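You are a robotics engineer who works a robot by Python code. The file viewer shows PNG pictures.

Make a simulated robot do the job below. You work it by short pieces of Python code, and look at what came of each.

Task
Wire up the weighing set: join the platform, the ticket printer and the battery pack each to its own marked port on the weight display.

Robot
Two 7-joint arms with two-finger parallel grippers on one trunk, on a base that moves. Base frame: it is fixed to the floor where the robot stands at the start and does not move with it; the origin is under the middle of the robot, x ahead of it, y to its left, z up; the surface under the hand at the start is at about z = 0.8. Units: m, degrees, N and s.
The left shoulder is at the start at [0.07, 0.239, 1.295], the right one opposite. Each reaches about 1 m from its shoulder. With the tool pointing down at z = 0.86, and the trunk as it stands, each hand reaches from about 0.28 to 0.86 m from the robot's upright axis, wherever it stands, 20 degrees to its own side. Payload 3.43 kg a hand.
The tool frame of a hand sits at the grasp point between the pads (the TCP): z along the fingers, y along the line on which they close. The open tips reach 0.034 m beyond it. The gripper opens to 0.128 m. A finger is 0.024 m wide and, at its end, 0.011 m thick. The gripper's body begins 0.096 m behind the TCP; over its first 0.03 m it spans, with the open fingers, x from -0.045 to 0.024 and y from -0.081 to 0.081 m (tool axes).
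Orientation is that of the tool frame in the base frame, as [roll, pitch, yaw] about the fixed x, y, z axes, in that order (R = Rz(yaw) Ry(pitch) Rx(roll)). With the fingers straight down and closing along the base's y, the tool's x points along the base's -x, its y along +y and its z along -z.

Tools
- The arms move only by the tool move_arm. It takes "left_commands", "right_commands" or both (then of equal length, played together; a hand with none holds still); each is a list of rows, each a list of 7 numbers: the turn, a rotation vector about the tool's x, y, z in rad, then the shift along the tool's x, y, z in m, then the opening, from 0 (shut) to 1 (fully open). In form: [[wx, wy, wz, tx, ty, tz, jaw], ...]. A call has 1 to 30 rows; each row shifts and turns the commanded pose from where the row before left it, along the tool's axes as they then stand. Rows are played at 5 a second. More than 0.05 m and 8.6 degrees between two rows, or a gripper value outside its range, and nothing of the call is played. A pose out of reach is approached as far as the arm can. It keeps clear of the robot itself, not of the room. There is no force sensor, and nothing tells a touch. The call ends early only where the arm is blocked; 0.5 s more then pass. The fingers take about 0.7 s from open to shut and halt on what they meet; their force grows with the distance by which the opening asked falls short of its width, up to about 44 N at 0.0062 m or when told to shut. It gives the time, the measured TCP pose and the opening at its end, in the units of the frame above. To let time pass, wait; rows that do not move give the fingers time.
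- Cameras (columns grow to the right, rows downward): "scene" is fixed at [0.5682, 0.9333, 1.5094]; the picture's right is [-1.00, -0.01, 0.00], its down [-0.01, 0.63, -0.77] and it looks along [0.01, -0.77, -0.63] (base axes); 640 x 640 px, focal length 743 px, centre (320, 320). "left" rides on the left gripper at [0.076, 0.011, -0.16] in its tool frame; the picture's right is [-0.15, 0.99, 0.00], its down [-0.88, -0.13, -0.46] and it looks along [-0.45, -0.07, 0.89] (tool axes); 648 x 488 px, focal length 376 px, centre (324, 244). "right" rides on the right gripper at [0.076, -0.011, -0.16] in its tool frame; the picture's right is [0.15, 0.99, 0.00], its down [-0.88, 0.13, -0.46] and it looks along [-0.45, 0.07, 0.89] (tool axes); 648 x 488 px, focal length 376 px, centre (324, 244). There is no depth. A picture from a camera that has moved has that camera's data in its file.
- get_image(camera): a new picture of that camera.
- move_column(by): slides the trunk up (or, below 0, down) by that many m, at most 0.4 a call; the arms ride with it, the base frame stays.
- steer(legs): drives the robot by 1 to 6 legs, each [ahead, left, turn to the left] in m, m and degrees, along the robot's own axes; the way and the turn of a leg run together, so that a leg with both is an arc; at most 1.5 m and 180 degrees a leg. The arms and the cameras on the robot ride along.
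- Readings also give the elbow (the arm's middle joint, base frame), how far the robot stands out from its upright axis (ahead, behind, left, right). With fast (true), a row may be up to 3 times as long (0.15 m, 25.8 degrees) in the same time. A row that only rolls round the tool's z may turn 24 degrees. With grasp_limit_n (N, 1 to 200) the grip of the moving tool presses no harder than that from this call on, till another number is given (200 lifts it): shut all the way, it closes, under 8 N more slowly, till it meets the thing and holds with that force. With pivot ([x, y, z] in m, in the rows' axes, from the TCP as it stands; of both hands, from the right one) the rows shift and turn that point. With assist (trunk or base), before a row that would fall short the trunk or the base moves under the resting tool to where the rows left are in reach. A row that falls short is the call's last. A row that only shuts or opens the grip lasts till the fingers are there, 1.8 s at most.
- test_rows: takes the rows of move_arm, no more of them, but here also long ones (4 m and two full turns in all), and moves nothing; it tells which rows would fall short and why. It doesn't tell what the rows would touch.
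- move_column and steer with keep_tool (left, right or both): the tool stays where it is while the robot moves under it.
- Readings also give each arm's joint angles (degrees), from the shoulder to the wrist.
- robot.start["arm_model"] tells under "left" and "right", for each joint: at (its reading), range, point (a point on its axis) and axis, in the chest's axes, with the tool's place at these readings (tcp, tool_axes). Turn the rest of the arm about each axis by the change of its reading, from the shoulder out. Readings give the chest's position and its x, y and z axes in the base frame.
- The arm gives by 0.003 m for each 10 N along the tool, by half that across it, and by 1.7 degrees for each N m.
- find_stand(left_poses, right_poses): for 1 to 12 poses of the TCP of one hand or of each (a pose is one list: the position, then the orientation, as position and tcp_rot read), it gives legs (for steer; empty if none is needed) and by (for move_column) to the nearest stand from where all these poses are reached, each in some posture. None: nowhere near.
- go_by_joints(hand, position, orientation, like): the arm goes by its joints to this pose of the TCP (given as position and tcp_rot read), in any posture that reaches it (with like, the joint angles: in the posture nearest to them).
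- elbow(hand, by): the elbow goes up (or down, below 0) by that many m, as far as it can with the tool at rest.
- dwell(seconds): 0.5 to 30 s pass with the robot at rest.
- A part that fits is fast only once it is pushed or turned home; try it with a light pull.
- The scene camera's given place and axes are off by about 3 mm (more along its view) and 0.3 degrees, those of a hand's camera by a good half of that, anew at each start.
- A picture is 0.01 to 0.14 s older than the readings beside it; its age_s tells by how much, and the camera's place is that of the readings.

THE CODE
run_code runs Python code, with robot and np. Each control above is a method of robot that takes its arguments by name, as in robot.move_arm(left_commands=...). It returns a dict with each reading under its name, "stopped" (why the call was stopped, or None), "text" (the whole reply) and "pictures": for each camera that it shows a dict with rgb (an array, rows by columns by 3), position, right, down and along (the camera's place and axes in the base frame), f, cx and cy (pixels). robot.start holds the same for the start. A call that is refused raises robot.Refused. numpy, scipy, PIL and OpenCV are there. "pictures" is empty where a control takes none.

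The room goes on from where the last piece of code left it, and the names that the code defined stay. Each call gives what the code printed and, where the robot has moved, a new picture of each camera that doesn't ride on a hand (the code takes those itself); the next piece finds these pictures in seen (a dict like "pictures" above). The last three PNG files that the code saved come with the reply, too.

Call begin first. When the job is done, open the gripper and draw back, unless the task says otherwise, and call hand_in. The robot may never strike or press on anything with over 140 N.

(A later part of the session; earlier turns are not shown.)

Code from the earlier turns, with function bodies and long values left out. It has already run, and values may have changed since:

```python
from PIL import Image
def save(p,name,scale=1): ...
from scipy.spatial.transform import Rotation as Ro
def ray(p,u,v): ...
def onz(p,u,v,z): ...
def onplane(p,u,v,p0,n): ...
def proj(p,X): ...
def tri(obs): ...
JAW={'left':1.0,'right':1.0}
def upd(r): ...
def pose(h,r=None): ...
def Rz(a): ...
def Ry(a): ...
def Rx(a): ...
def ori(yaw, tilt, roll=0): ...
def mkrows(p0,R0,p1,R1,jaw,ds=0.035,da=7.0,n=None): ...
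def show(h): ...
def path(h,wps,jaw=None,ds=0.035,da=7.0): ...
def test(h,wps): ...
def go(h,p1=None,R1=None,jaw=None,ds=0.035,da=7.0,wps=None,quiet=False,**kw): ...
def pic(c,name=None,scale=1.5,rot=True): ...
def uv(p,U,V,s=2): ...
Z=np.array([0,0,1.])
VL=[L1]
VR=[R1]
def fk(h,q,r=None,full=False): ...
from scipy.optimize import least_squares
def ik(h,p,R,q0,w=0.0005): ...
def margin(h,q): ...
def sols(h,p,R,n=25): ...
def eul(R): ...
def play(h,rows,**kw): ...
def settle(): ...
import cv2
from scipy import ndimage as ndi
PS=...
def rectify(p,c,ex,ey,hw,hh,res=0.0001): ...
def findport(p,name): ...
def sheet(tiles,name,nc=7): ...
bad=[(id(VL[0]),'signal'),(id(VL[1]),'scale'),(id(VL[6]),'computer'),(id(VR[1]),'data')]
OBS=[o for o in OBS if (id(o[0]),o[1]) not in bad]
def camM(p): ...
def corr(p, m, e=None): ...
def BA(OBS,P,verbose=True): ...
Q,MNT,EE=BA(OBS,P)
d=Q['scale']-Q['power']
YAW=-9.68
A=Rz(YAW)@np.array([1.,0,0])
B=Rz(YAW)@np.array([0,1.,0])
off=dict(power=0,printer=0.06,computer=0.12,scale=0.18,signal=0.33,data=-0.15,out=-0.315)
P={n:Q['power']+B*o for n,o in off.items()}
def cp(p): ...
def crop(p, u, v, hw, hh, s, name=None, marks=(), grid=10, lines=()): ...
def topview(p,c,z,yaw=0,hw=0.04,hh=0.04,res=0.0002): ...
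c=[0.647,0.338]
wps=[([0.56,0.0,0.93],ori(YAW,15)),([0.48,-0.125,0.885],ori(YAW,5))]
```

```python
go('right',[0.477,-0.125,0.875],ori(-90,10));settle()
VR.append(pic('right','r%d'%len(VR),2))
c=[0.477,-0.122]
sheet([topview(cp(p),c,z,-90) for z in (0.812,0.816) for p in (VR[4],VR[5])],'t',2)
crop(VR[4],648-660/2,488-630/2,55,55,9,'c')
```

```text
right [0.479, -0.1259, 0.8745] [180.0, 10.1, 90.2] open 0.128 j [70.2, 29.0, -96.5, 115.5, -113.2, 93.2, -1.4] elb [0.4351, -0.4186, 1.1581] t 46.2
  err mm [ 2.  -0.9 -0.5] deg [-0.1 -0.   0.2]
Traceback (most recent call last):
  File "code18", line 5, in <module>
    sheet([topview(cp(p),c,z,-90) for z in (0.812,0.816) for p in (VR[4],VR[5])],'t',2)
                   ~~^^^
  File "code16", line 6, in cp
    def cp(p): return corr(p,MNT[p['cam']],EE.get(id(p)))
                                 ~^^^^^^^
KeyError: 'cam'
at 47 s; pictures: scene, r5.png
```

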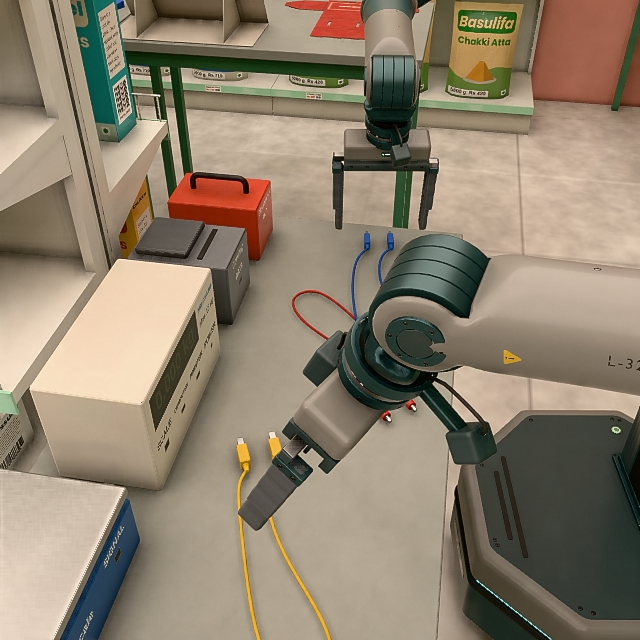

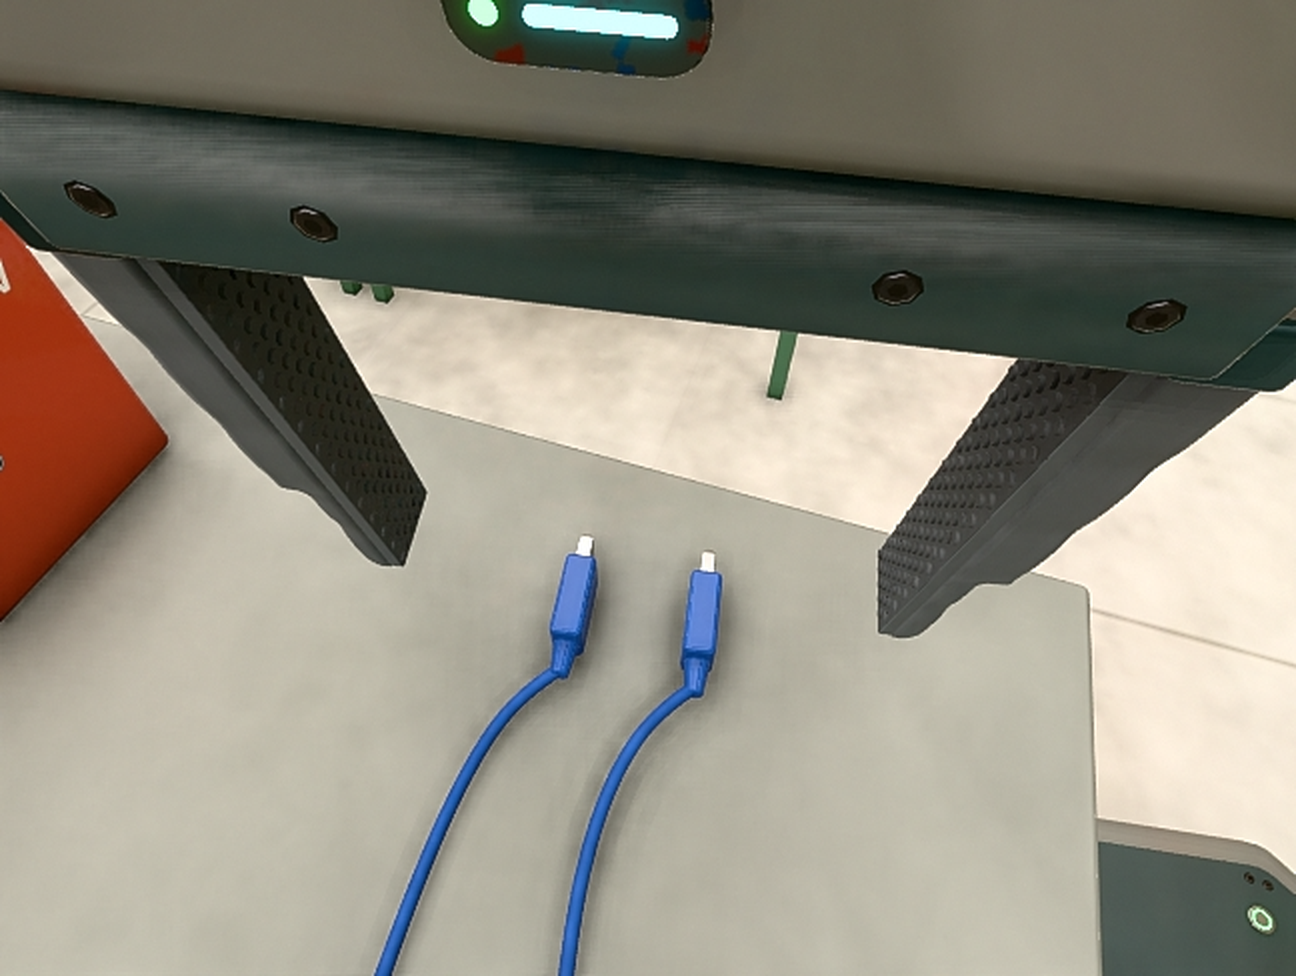

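```python
_pic=pic
def pic(c,name=None,scale=2):
    p=_pic(c,name,scale);p['cam']=c;return p
for p in VR: p['cam']='right'
def score(p,col):
    I=p['rgb'].astype(float);R,G,Bl=I[...,0],I[...,1],I[...,2]
    if col=='yellow': s=(R+G)/2*0.88-Bl
    if col=='blue': s=Bl-(R+G)/2*0.9
    if col=='red': s=R-(G+Bl)/2*1.12
    return s
def contour(p,col,c,rad,thr=22):
    s=score(p,col);u0=int(c[0]-rad);v0=int(c[1]-rad);u1=u0+2*rad;v1=v0+2*rad
    u0=max(u0,0);v0=max(v0,0);s=s[v0:v1,u0:u1]
    mx=ndi.maximum_filter(ndi.gaussian_filter(s,0.6),5);mn=np.clip(ndi.minimum_filter(ndi.gaussian_filter(s,0.6),5),-10,8)
    t=s-np.maximum((mx+mn)/2,thr);pts=[]
    core=ndi.binary_erosion(s>thr,iterations=2);t[core]=np.maximum(t[core],1)
    a=t[:,:-1];b=t[:,1:];yy,xx=np.nonzero(a*b<0);pts.append(np.c_[xx+a[yy,xx]/(a[yy,xx]-b[yy,xx]),yy])
    a=t[:-1];b=t[1:];yy,xx=np.nonzero(a*b<0);pts.append(np.c_[xx,yy+a[yy,xx]/(a[yy,xx]-b[yy,xx])])
    return np.vstack(pts)+[u0+0.5,v0+0.5]
def projN(p,X):
    M=np.linalg.inv(np.array([p['right'],p['down'],p['along']]).T);C=(X-np.array(p['position']))@M.T
    return np.c_[p['cx']+p['f']*C[:,0]/C[:,2],p['cy']+p['f']*C[:,1]/C[:,2]]
_d=np.array([[i,j,k] for i in(-1,0,1) for j in(-1,0,1) for k in(-1,0,1) if(i,j,k)!=(0,0,0)],float);_d/=np.linalg.norm(_d,axis=1)[:,None]
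def ring(x,r,n=24): a=np.arange(n)*2*np.pi/n;return np.c_[np.full(n,x),r*np.cos(a),r*np.sin(a)]
# plug frame (mm): origin at body front face centre, x toward nose, y wide, z thin
def parts(D):
    if D['round']: body=np.vstack([ring(0,D['W']/2-0.6),ring(-0.6,D['W']/2),ring(-D['L']+0.6,D['W']/2),ring(-D['L'],D['W']/2-0.6)])
    else:
        r=1.2;body=np.vstack([np.array([-D['L']/2+i*(D['L']/2-r),j*(D['W']/2-r),k*(D['T']/2-r)])+r*_d for i in(-1,1) for j in(-1,1) for k in(-1,1)])
    rel=np.vstack([ring(-D['L'],D['r1']),ring(-D['L']-D['lr'],D['r2'])])
    ch=D['ch']
    if D['round']: nose=np.vstack([ring(0,D['nw']/2),ring(D['nl']-D['cl'],D['nw']/2),ring(D['nl'],D['nw']/2-ch)])
    else: nose=np.array([[x,j*(D['nw']/2-c),k*(D['nt']/2-c)] for x,c in((0,0),(D['nl']-D['cl'],0),(D['nl'],ch)) for j in(-1,1) for k in(-1,1)])
    return body*1e-3,rel*1e-3,nose*1e-3
from scipy.spatial import ConvexHull
def sdist(uv,pts):
    H=ConvexHull(uv);return (pts@H.equations[:,:2].T+H.equations[:,2]).max(1)
def resid(p,pts,D,c,R,noseocc=True):
    b,r,n=[projN(p,x@R.T+c) for x in parts(D)]
    return np.minimum(sdist(b,pts),sdist(r,pts))
def outline(p,D,c,R):
    L=[]
    for x,col in zip(parts(D),[(255,0,255),(255,0,255),(0,255,255)]):
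        uv=projN(p,x@R.T+c);v=uv[ConvexHull(uv).vertices];L+=[(v[i],v[(i+1)%len(v)],col) for i in range(len(v))]
    uv=projN(p,parts(D)[2]@R.T+c)
    if not D['round']:
        for k in(0,4,8): L+=[(uv[k+a],uv[k+b],(0,200,255)) for a,b in((0,1),(1,3),(3,2),(2,0))]
        L+=[(uv[k],uv[k+4],(0,200,255)) for k in range(8)]
    return L
def overlay(p,D,c,R,hw=50,hh=45,s=6,pts=(),extra=()):
    u=proj(p,c-R[:,0]*0.008);return crop(p,u[0],u[1],hw,hh,s,marks=pts,lines=outline(p,D,c,R)+list(extra))
def fitplugs(items,D,col,free=(),zfix=None,full=False):
    # items: list of dict(c,R,views); returns fitted
    for it in range(3):
        data=[]
        for k,I in enumerate(items):
            for p in I['views']:
                pts=contour(p,col,proj(p,I['c']-I['R'][:,0]*0.016),70)
                d=resid(p,pts,D,I['c'],I['R']);pts=pts[np.abs(d)<[6,2.5,1.5][it]]
                nn=projN(p,parts(D)[2]@I['R'].T+I['c'])
                if np.dot(I['c']-p['position'],I['R'][:,0])<0: pts=pts[sdist(nn,pts)>1.5]
                e=proj(p,I['c']-I['R'][:,0]*(D['L']+D['lr']+2)*1e-3);pts=pts[np.linalg.norm(pts-e,axis=1)>7]
                data.append((k,p,pts))
        def un(x):
            D2=dict(D);n=len(free)
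            for i,f in enumerate(free): D2[f]=D[f]+x[i]
            ps=[(I['c']+x[n+6*k:n+6*k+3]*1e-3,Ro.from_rotvec(np.radians(x[n+6*k+3:n+6*k+6])).as_matrix()@I['R']) for k,I in enumerate(items)]
            return D2,ps
        def f(x):
            D2,ps=un(x);r=[resid(p,pts,D2,*ps[k]) for k,p,pts in data]
            for k,(c,R) in enumerate(ps):
                if not full: r.append(np.array([R[2,0],R[2,1]*R[2,2] if not D['round'] else R[2,1]])*100)
                if zfix is not None: r.append([(c[2]-zfix)*1000*3])
            r.append(x*0.02)
            return np.concatenate(r)
        s=least_squares(f,np.zeros(len(free)+6*len(items)),loss='soft_l1',f_scale=0.5,diff_step=None,x_scale=1.0)
        D,ps=un(s.x)
        for I,(c,R) in zip(items,ps): I['c'],I['R']=c,R
    print('rms',np.sqrt(np.mean(s.fun**2)).round(2),{f:round(D[f],2) for f in free})
    for I in items: print(I['c'],'heading',np.degrees(np.arctan2(I['R'][1,0],I['R'][0,0])).round(2),'elev',np.degrees(np.arcsin(I['R'][2,0])).round(2),'roll',np.degrees(np.arctan2(I['R'][2,1],I['R'][2,2])).round(2))
    return D
DY=dict(round=False,L=28,W=16,T=12.5,r1=3.6,r2=2.6,lr=9,nl=12,nw=12,nt=8,ch=1.5,cl=3)
DB=dict(round=False,L=28,W=16,T=9,r1=3.6,r2=2.6,lr=9,nl=10,nw=12,nt=4.5,ch=1.2,cl=3)
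vy=[cp(p) for p in (VL[2],VL[5],VL[6],VR[3])]
YP=[dict(c=np.array([0.671,0.332,0.808]),R=Rz(-75)@Rx(90),views=vy),dict(c=np.array([0.633,0.321,0.808]),R=Rz(-75)@Rx(90),views=vy)]
DY=fitplugs(YP,DY,'yellow',free=('L','W','T','r1','r2'))
sheet([overlay(p,DY,I['c'],I['R'],s=4) for I in YP for p in vy],'t',4)
vb=[cp(p) for p in (VR[4],VR[5])]
BP=[dict(c=tri([uv(vb[0],702,568),uv(vb[1],583,560)])[0]-0.004*Z,R=Rz(-92)@Rx(90),views=vb),dict(c=tri([uv(vb[0],711,685),uv(vb[1],707,576)])[0]-0.004*Z,R=Rz(-92)@Rx(90),views=vb)]
DB=fitplugs(BP,DB,'blue',free=('L','W','T','r1','r2'))
sheet([overlay(p,DB,I['c'],I['R']) for I in BP for p in vb],'c',2)
```

```text
rms 0.24 {'L': np.float64(27.38), 'W': np.float64(16.36), 'T': np.float64(12.42), 'r1': np.float64(3.81), 'r2': np.float64(2.83)}
[0.6715 0.33   0.8084] heading -74.92 elev -0.75 roll 89.71
[0.6328 0.3197 0.8083] heading -75.12 elev -0.3 roll 89.1
rms 0.43 {'L': np.float64(27.16), 'W': np.float64(18.76), 'T': np.float64(9.08), 'r1': np.float64(3.84), 'r2': np.float64(2.65)}
[ 0.4991 -0.146   0.8073] heading -88.83 elev -0.23 roll 92.8
[ 0.4586 -0.1463  0.8079] heading -89.35 elev -0.09 roll 91.39
at 47 s; pictures: t.png, c.png
```

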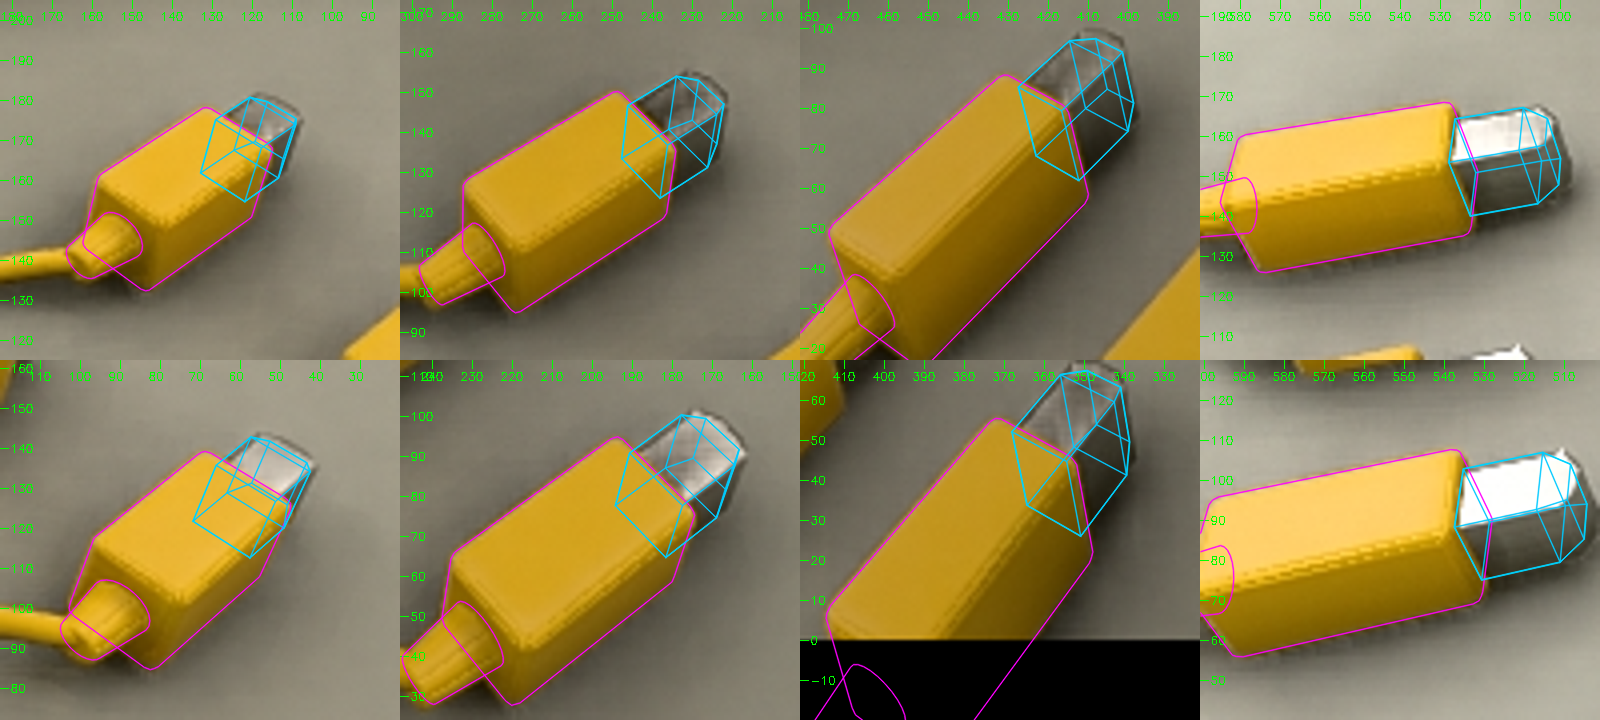

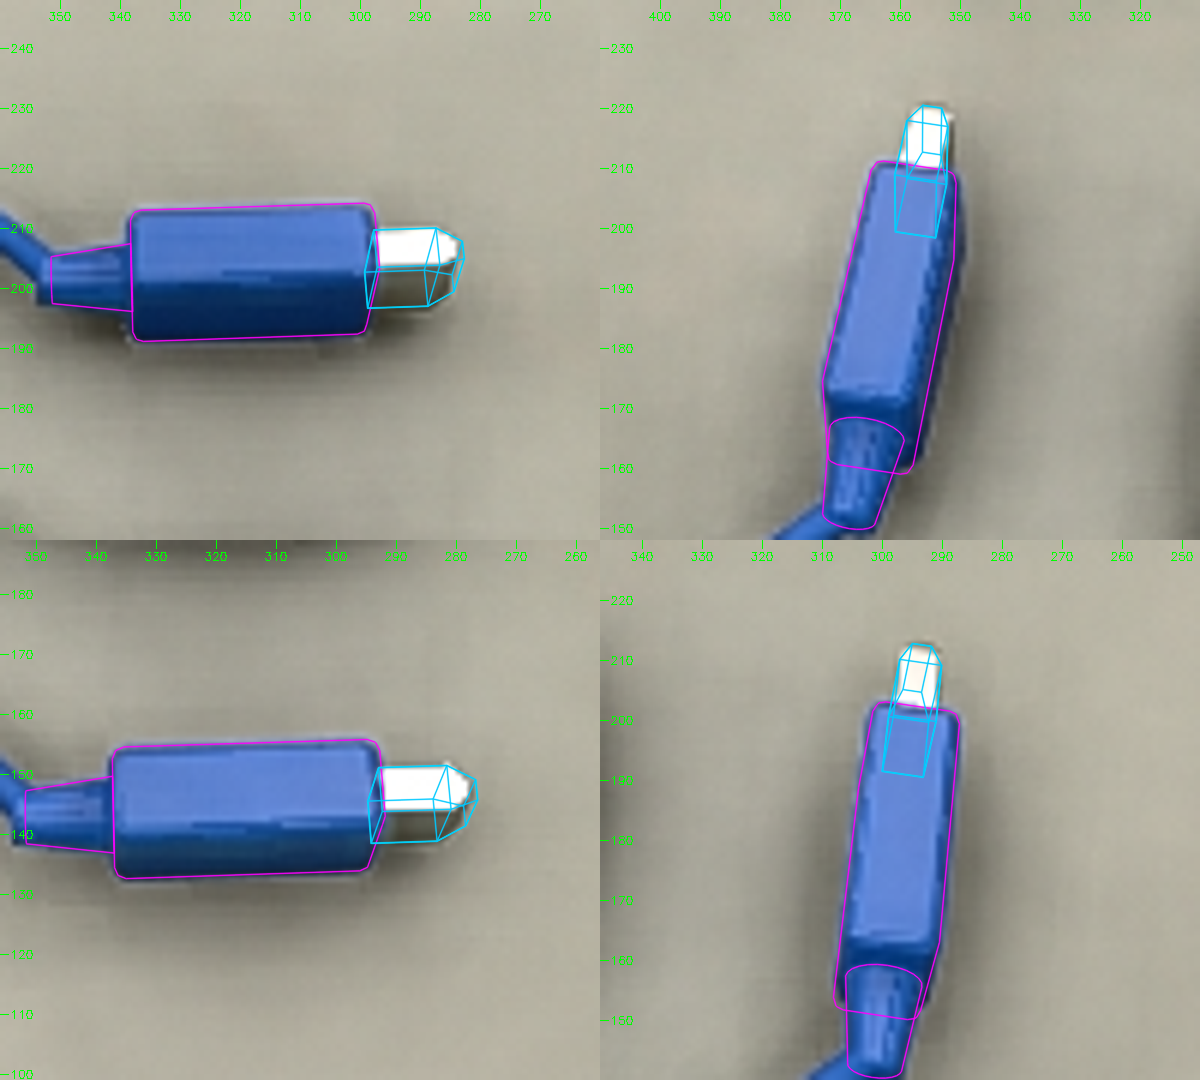

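```python
def toolcam(p):
    q=corr(p,MNT[p['cam']]);t,R=p['tcp'];q.update(position=R.T@(q['position']-t),right=R.T@q['right'],down=R.T@q['down'],along=R.T@q['along']);return q
for p in VL[:7:2]+VR[:6:2]:
    q=toolcam(p);print(p['cam'],q['position'],q['right'],q['along'])
TC={'left':toolcam(VL[5]),'right':toolcam(VR[3])}
a=crop(VL[5],648-400/2,488-590/2,35,35,8);b=crop(VL[5],648-890/2,488-530/2,35,35,8)
c=crop(VR[4],648-400/2,488-530/2,35,35,8);d=crop(VR[4],648-890/2,488-590/2,35,35,8)
sheet([a,b,c,d],'t',2)
for U,V,y in[(413,551,.064),(413,632,.064),(867,490,-.064),(891,562,-.064)]: print(onplane(*uv(TC['left'],U,V),[0,y,0],[0,1,0]))
for U,V,y in[(427,491,.064),(404,565,.064),(879,551,-.064),(879,632,-.064)]: print(onplane(*uv(TC['right'],U,V),[0,y,0],[0,1,0]))
```

```text
left [ 0.0776  0.0122 -0.1606] [-0.1464  0.9892 -0.0036] [-0.4514 -0.0636  0.8901]
left [ 0.0763  0.0128 -0.1596] [-0.1466  0.9892  0.0008] [-0.4539 -0.068   0.8885]
left [ 0.0757  0.0126 -0.1602] [-0.149   0.9888 -0.0001] [-0.4511 -0.0678  0.8899]
left [ 0.0747  0.0125 -0.1597] [-0.1477  0.989   0.001 ] [-0.4495 -0.068   0.8907]
right [ 0.0755 -0.0138 -0.1595] [0.1439 0.9896 0.0012] [-0.451   0.0645  0.8902]
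right [ 0.0768 -0.0116 -0.1602] [0.145  0.9894 0.0009] [-0.4541  0.0657  0.8885]
right [ 0.0773 -0.0131 -0.1597] [0.1473 0.9891 0.0022] [-0.4517  0.0653  0.8898]
[-0.0111  0.064   0.0292]
[0.0117 0.064  0.0288]
[-0.0123 -0.064   0.0319]
[ 0.0103 -0.064   0.031 ]
[-0.0116  0.064   0.0302]
[0.011  0.064  0.0305]
[-0.0129 -0.064   0.0325]
[ 0.0105 -0.064   0.0318]
at 47 s; pictures: t.png
```

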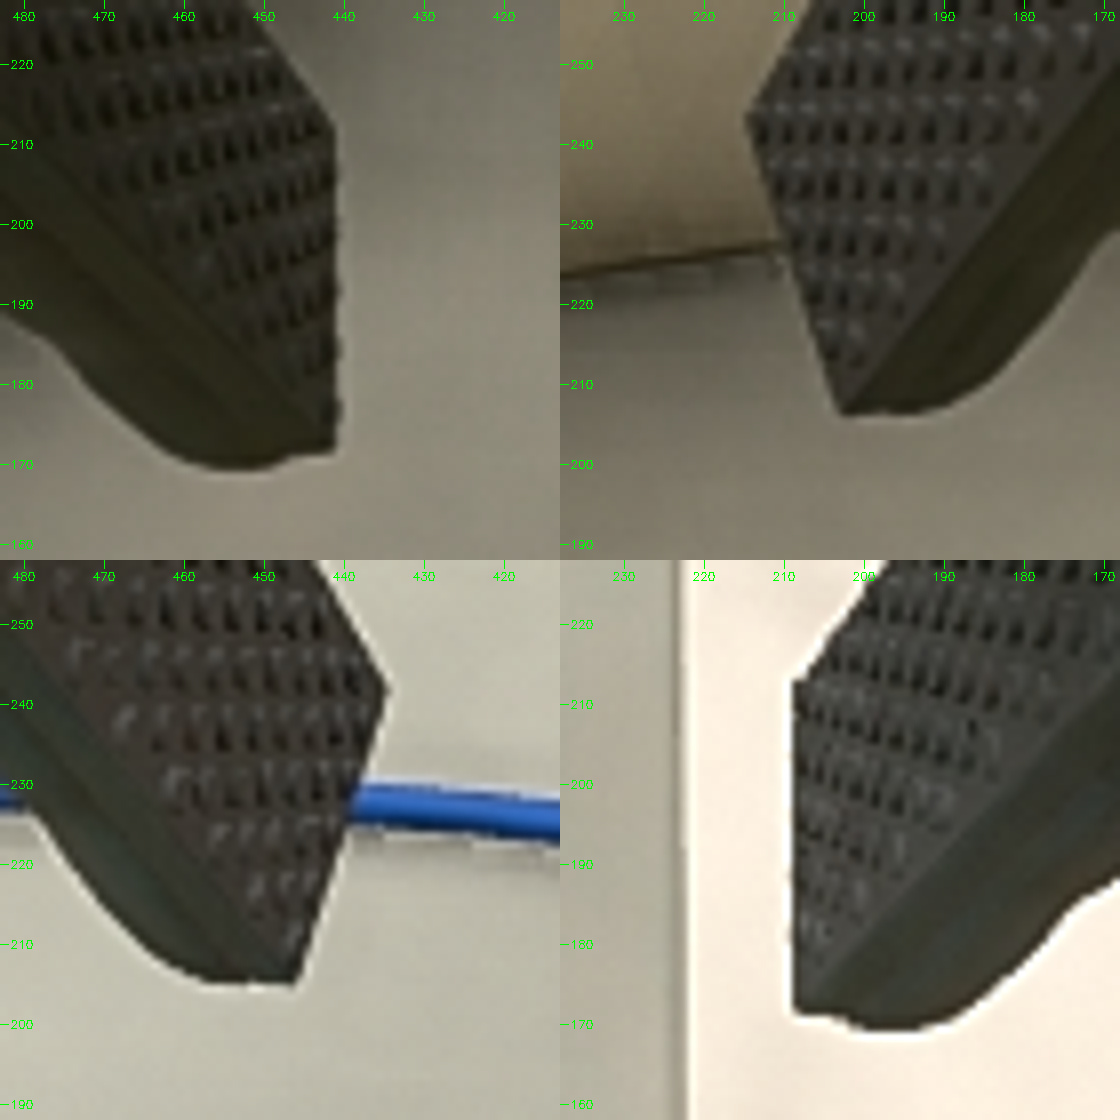

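```python
def avgcam(ps):
    qs=[toolcam(p) for p in ps];o=np.mean([q['position'] for q in qs],0);M=Ro.from_matrix([camM(q) for q in qs]).mean().as_matrix()
    return o,M
TCM={'left':avgcam(VL),'right':avgcam(VR)};print(TCM)
CMD={h:pose(h) for h in('left','right')}
def blend(h,g):
    p,R=CMD[h];pm,Rm=pose(h);e=pm-p;w=Ro.from_matrix(Rm@R.T).as_rotvec()
    if np.linalg.norm(e)>0.004 and g>0: g=1
    CMD[h]=(p+g*e,Ro.from_rotvec(g*w).as_matrix()@R);return e,w
def path(h,wps,jaw=None,ds=0.035,da=7.0):
    if jaw is None: jaw=JAW[h]
    p,R=CMD[h];rows=[]
    for p1,R1 in wps:
        p1=p if p1 is None else np.array(p1,float);R1=R if R1 is None else R1
        rows+=mkrows(p,R,p1,R1,jaw,ds,da);p,R=p1,R1
    return rows,p,R
def go(h,p1=None,R1=None,jaw=None,ds=0.035,da=7.0,wps=None,g=0.25,quiet=False,**kw):
    if jaw is not None: JAW[h]=jaw
    rows,p,R=path(h,wps or [(p1,R1)],JAW[h],ds,da)
    r=play(h,rows,**kw);CMD[h]=(p,R)
    bad=r['stopped'] or 'out of reach' in r['text']
    e,w=blend(h,1 if bad else g)
    if not quiet: show(h)
    print('  err mm (A,B,Z)',np.round(np.array([e@A,e@B,e[2]])*1000,1),'deg',np.round(np.degrees(w),2),'open',r[h+'_opening'])
    if bad: raise RuntimeError('short')
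    return r
def mm(w): return w/128.0
def hd(a): return Rz(a)@np.array([1.,0,0])
def cc(p):
    # camera pose from filtered tool pose
    t,R=p['cmd'];o,M=TCM[p['cam']];M=R@M;q=dict(p);q.update(position=t+R@o,right=M[:,0],down=M[:,1],along=M[:,2]);return q
def pic(c,name=None,scale=2):
    p=_pic(c,name,scale);p['cam']=c
    if c!='scene': p['cmd']=CMD[c]
    return p
c1=YP[1]['c']-0.0135*hd(-75);n=hd(15)
T0=c1-0.011*n;T0[2]=0.87
test('left',[(T0+0.05*Z,ori(-75,0)),(T0,None)])
go('left',wps=[(T0+0.05*Z,ori(-75,0)),(T0,None)],jaw=mm(40));settle();print(blend('left',0.3))
p=pic('left','l')
```

```text
{'left': (array([ 0.0761,  0.0125, -0.1597]), array([[-0.1471, -0.8799, -0.4518],
       [ 0.9891, -0.1311, -0.0668],
       [-0.0005, -0.4567,  0.8896]])), 'right': (array([ 0.0759, -0.0129, -0.16  ]), array([[ 0.1459, -0.8801, -0.4518],
       [ 0.9893,  0.13  ,  0.0662],
       [ 0.0005, -0.4566,  0.8897]]))}
every row is in reach
left [0.6202, 0.3287, 0.8694] [-179.7, 0.1, 105.3] open 0.0398 j [72.1, 48.2, -91.6, 91.7, 77.4, -75.5, -29.5] elb [0.3643, 0.5346, 1.1984] t 49.1
  err mm (A,B,Z) [ 1.6 -0.9 -0.6] deg [-0.17  0.26  0.3 ] open 0.0398
(array([ 0.001 , -0.0006, -0.0006]), array([-0.0018,  0.0018,  0.0039]))
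at 50 s; pictures: scene, l.png
```

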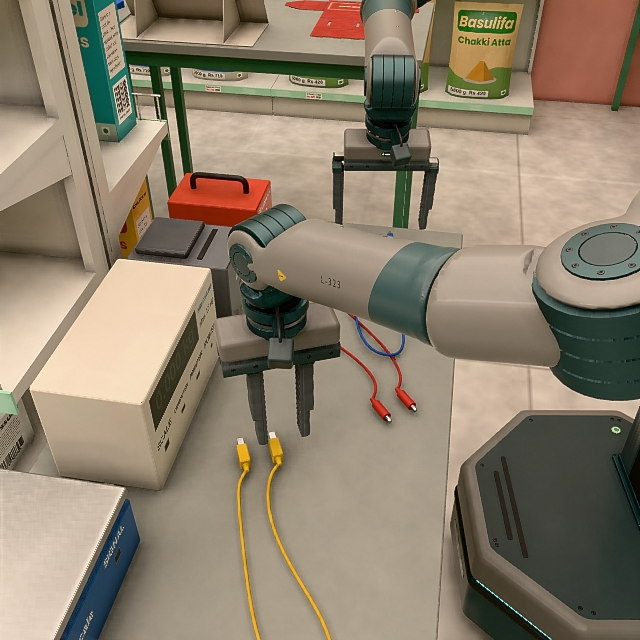

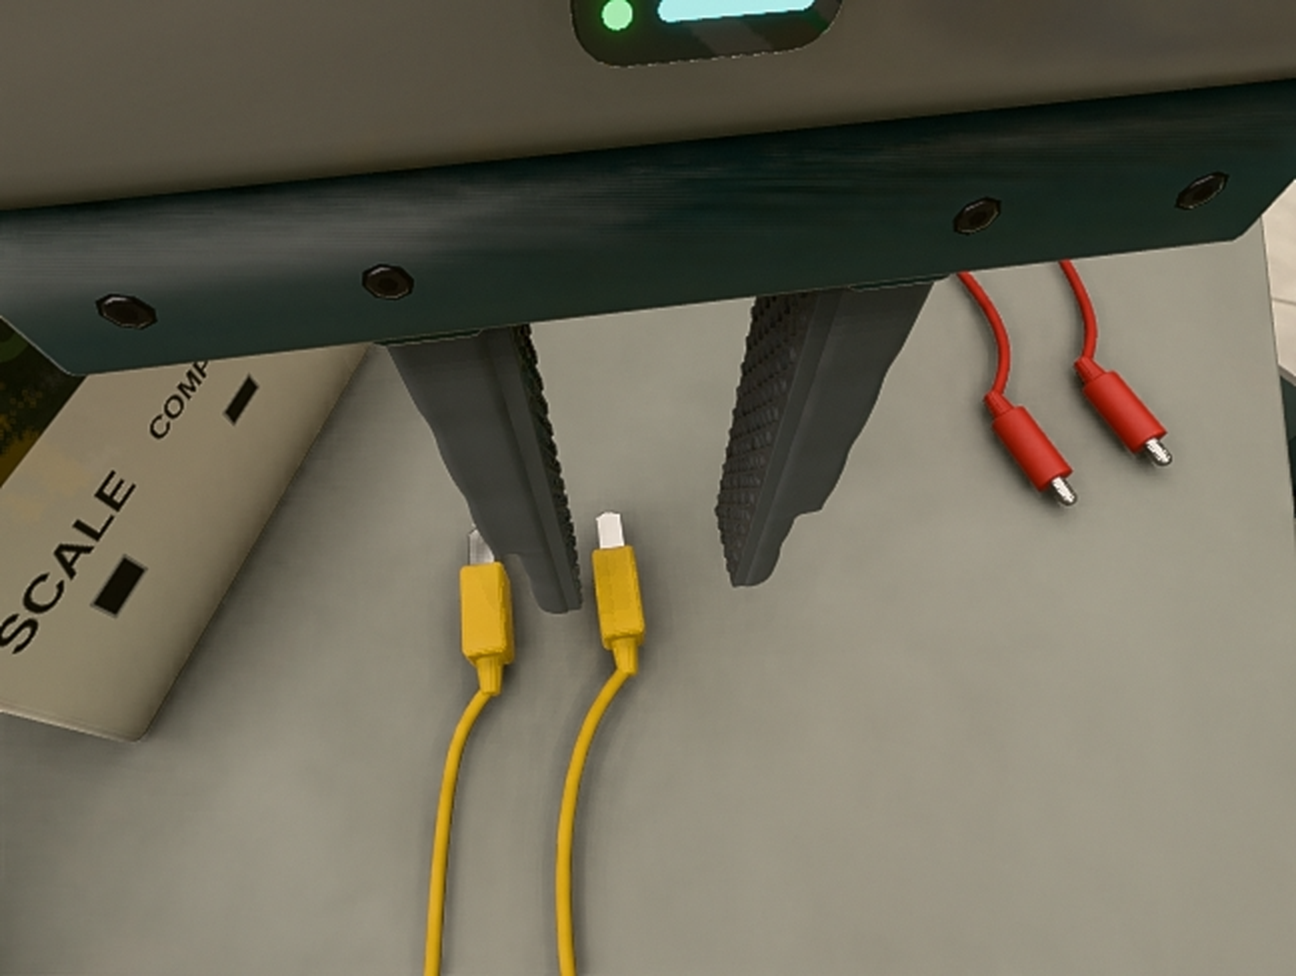

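```python
T1=T0.copy();T1[2]=0.8375
go('left',T1,ds=0.01)
p=pic('left');a=crop(p,340,190,70,60,4,grid=0)
go('left',wps=[(T1-0.002*n,None),(T1-0.011*n+0.007*Z,None)],ds=0.002)
p=pic('left');b=crop(p,340,190,70,60,4,grid=0)
go('left',T1-0.019*n+0.010*Z,ds=0.002);settle()
p=pic('left','l');c=crop(p,340,190,70,60,4,grid=0)
sheet([a,b,c],'t',3)
```

```text
left [0.6171, 0.3299, 0.8374] [-179.8, 0.1, 105.3] open 0.0398 j [69.3, 47.2, -91.9, 89.2, 75.7, -72.8, -30.3] elb [0.3643, 0.531, 1.1825] t 51.0
  err mm (A,B,Z) [-1.6 -0.2 -0.1] deg [-0.07  0.07  0.16] open 0.0398
left [0.608, 0.3283, 0.8443] [-179.8, 0.1, 105.3] open 0.0398 j [70.8, 48.3, -93.6, 92.2, 76.1, -72.7, -28.2] elb [0.3633, 0.5362, 1.1913] t 52.7
  err mm (A,B,Z) [-0.3  1.3 -0.2] deg [-0.06  0.05  0.12] open 0.0398
left [0.6019, 0.3258, 0.8464] [-179.8, 0.1, 105.3] open 0.0398 j [70.8, 48.9, -93.6, 94.0, 75.7, -73.0, -27.0] elb [0.3616, 0.5412, 1.1907] t 54.3
  err mm (A,B,Z) [ 1.4  1.1 -1.1] deg [-0.04  0.04  0.09] open 0.0398
at 55 s; pictures: scene, l.png, t.png
```

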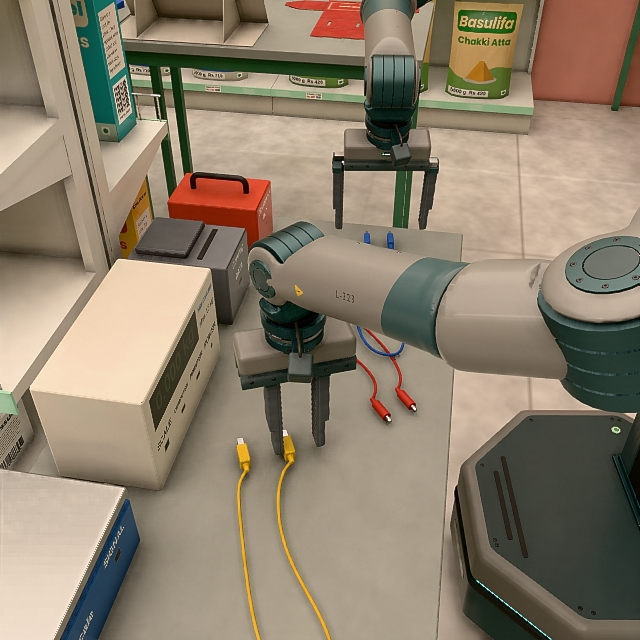

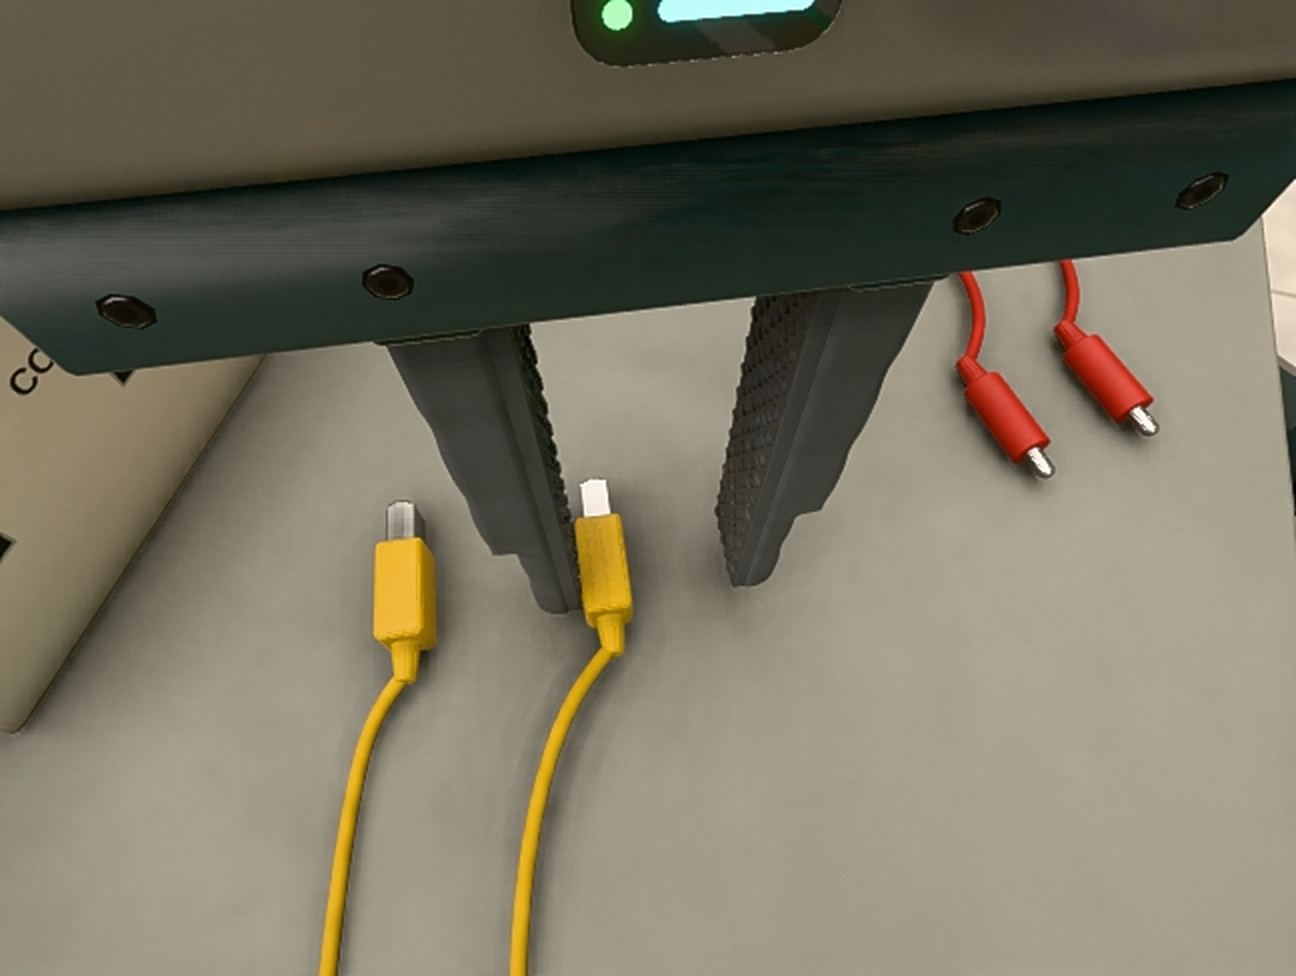

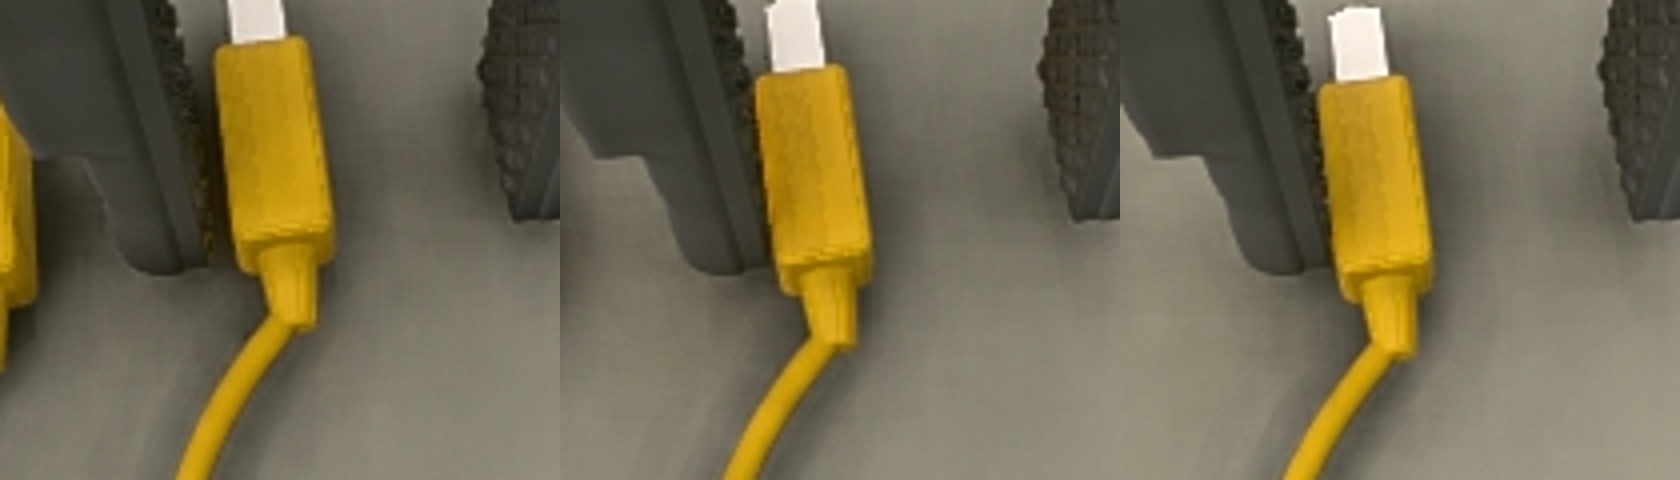

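```python
DY.update(nl=13,nw=11.7,lr=10)
go('left',T1-0.012*n+0.025*Z,ds=0.005)
p=pic('left');q=cc(p)
YP[1]['c']=YP[1]['c']-0.016*n
for I in YP: I['views']=[q]
fitplugs(YP,DY,'yellow',zfix=0.8082)
sheet([overlay(q,DY,I['c'],I['R']) for I in YP],'t',2)
```

```text
left [0.6079, 0.3279, 0.8618] [-179.8, 0.1, 105.3] open 0.0398 j [72.0, 49.0, -92.9, 94.0, 76.8, -74.5, -27.6] elb [0.3595, 0.5432, 1.1966] t 56.1
  err mm (A,B,Z) [ 0.6  1.3 -0.7] deg [-0.03  0.03  0.07] open 0.0398
rms 0.29 {}
[0.6716 0.3288 0.8082] heading -75.06 elev -0.23 roll 89.32
[0.6181 0.3152 0.8083] heading -75.65 elev -0.01 roll 90.09
at 56 s; pictures: scene, t.png
```

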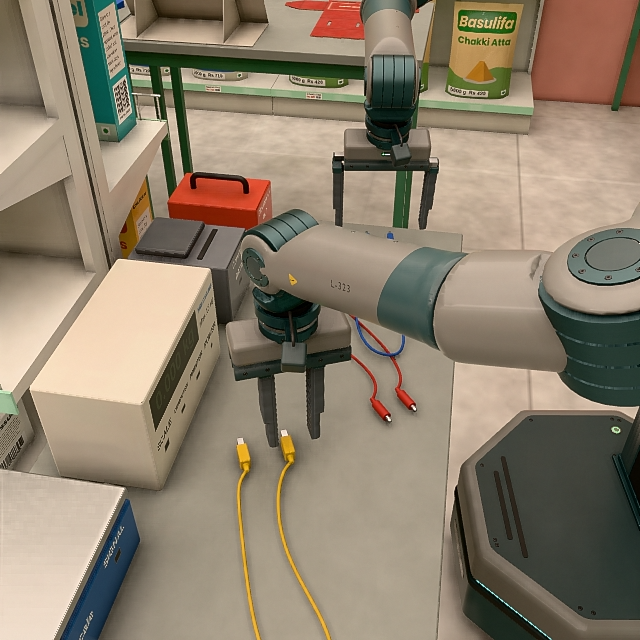

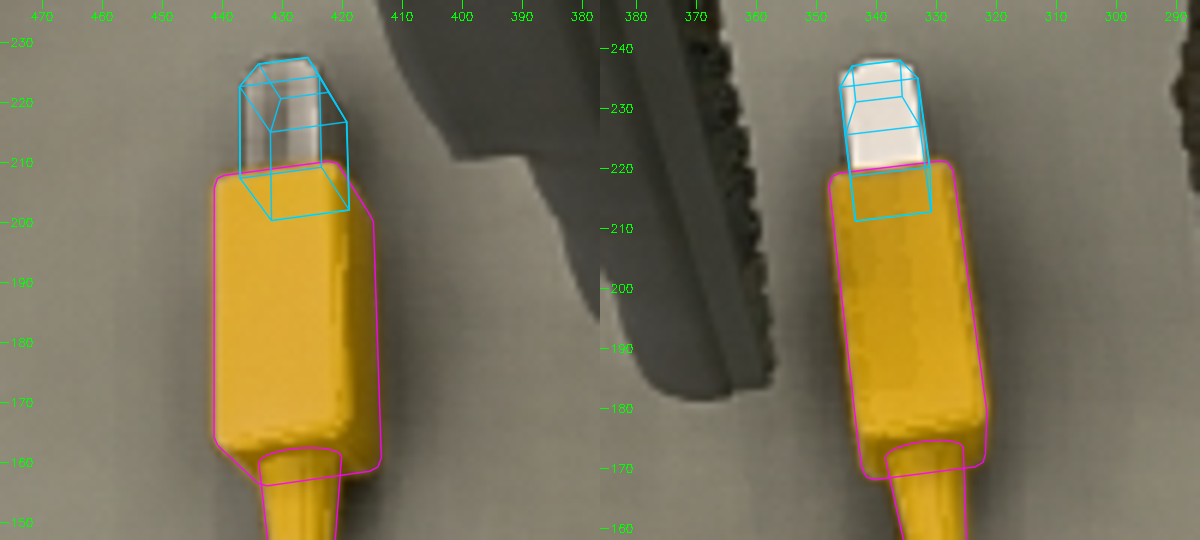

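```python
def grip(h,w,lim=None,nrows=2):
    JAW[h]=mm(w);kw={} if lim is None else dict(grasp_limit_n=lim)
    r=play(h,[[0,0,0,0,0,0,JAW[h]]]*nrows,**kw);print('opening',r[h+'_opening']);return r
def arc(T,R,c,ax,ang,n=None,shift=np.zeros(3)):
    n=n or int(np.ceil(abs(ang)/6));w=[]
    for i in range(1,n+1):
        Q=Ro.from_rotvec(np.array(ax)*np.radians(ang*i/n)).as_matrix();w.append((c+Q@(T-c)+shift*i/n,Q@R))
    return w
H=-75.6;a=hd(H);n=hd(H+90)
c1=YP[1]['c']-0.0135*a
T=c1.copy();T[2]=0.842;R=ori(H,0)
w=arc(T+0.02*Z,R,c1+0.02*Z,a,50)
test('left',[(T,R)]+w)
go('left',wps=[(T+0.02*Z,R),(T,R)],ds=0.01)
grip('left',0,15)
go('left',wps=[(T+0.02*Z,R)]+w,ds=0.01);settle()
p=pic('left','l')
```

```text
every row is in reach
left [0.6155, 0.3291, 0.8416] [-179.6, 0.1, 104.3] open 0.0398 j [70.4, 47.6, -92.9, 90.5, 76.3, -72.9, -30.4] elb [0.363, 0.5307, 1.1849] t 57.3
  err mm (A,B,Z) [ 0.6  1.  -0.4] deg [-0.2   0.36 -0.1 ] open 0.0398
opening 0.0123
left [0.5883, 0.3217, 0.8498] [129.7, 0.1, 104.4] open 0.0123 j [55.1, 53.9, -97.4, 119.4, 0.4, -76.4, 13.7] elb [0.2958, 0.5681, 1.1318] t 62.9
  err mm (A,B,Z) [-1.5 -0.4 -0.2] deg [-0.02 -0.32  0.  ] open 0.0123
at 63 s; pictures: scene, l.png
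```

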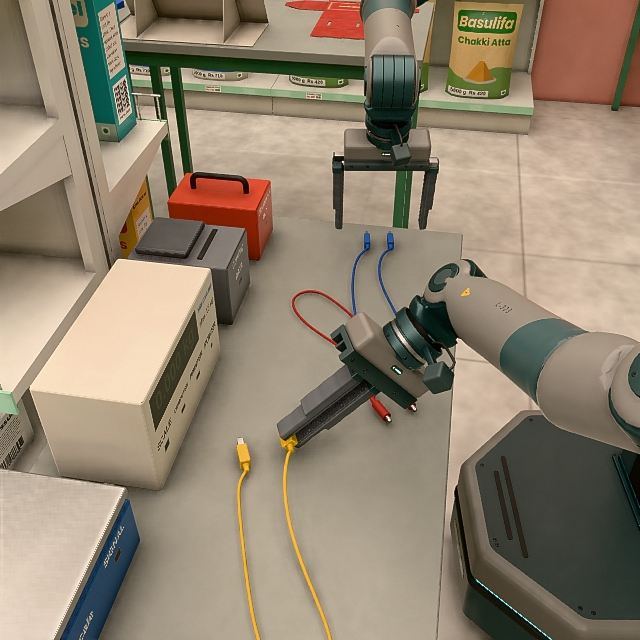

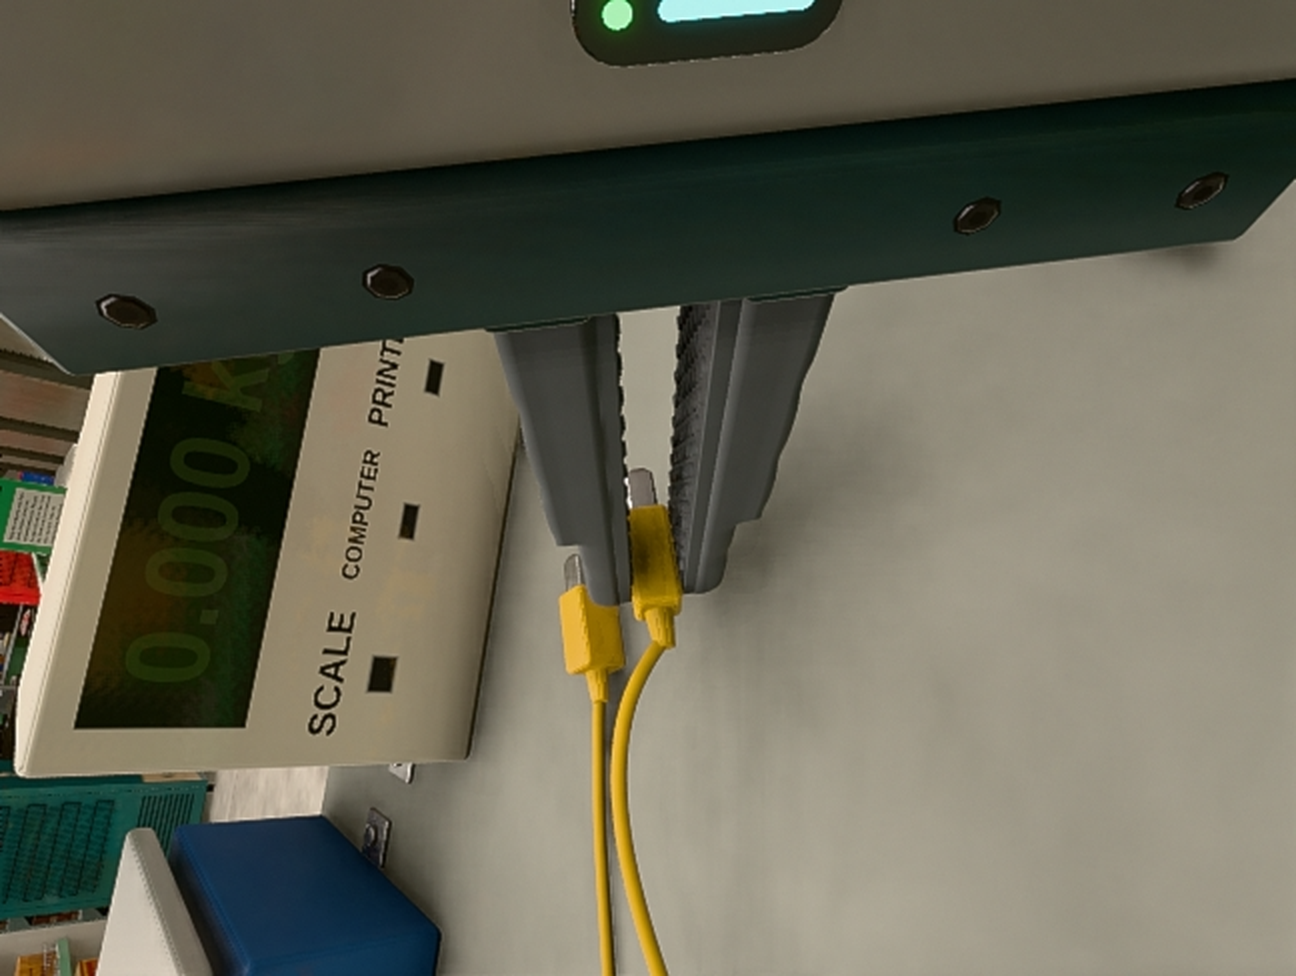

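```python
Tn=T-0.04*n+0.01*(-a)
go('left',wps=w[::-1][1:]+[(T+0.02*Z,R),(Tn+0.02*Z,R)],ds=0.012)
go('left',Tn+0.0005*Z,ds=0.005)
grip('left',36)
go('left',Tn+0.05*Z,ds=0.015)
p=pic('left','l');q=cc(p)
YP[1]['c']=YP[1]['c']+(Tn-T)
for I in YP: I['views']=[q]
fitplugs(YP,DY,'yellow',zfix=0.8082);
```

```text
left [0.5736, 0.3283, 0.8617] [179.8, -0.1, 104.4] open 0.0123 j [72.0, 52.1, -94.6, 100.9, 74.8, -73.8, -24.1] elb [0.3438, 0.5583, 1.201] t 66.5
  err mm (A,B,Z) [-0.   0.3 -0.3] deg [ 0.15 -0.17 -0.  ] open 0.0123
left [0.5737, 0.3274, 0.8416] [179.9, -0.1, 104.4] open 0.0123 j [70.2, 51.3, -94.9, 99.2, 73.7, -72.2, -24.5] elb [0.3452, 0.5528, 1.1918] t 67.7
  err mm (A,B,Z) [ 0.2 -0.5 -0.9] deg [ 0.09 -0.03 -0.  ] open 0.0123
opening 0.0361
left [0.5743, 0.3285, 0.8909] [180.0, -0.1, 104.4] open 0.0361 j [74.5, 53.0, -94.1, 102.7, 76.8, -76.1, -23.9] elb [0.3426, 0.5612, 1.2204] t 69.8
  err mm (A,B,Z) [ 0.6  0.6 -1.1] deg [0.04 0.07 0.  ] open 0.0361
rms 0.26 {}
[0.6714 0.3287 0.8082] heading -74.8 elev -0.15 roll 89.63
[0.577  0.3147 0.8082] heading -78.85 elev 0.1 roll 91.17
at 70 s; pictures: scene, l.png
```

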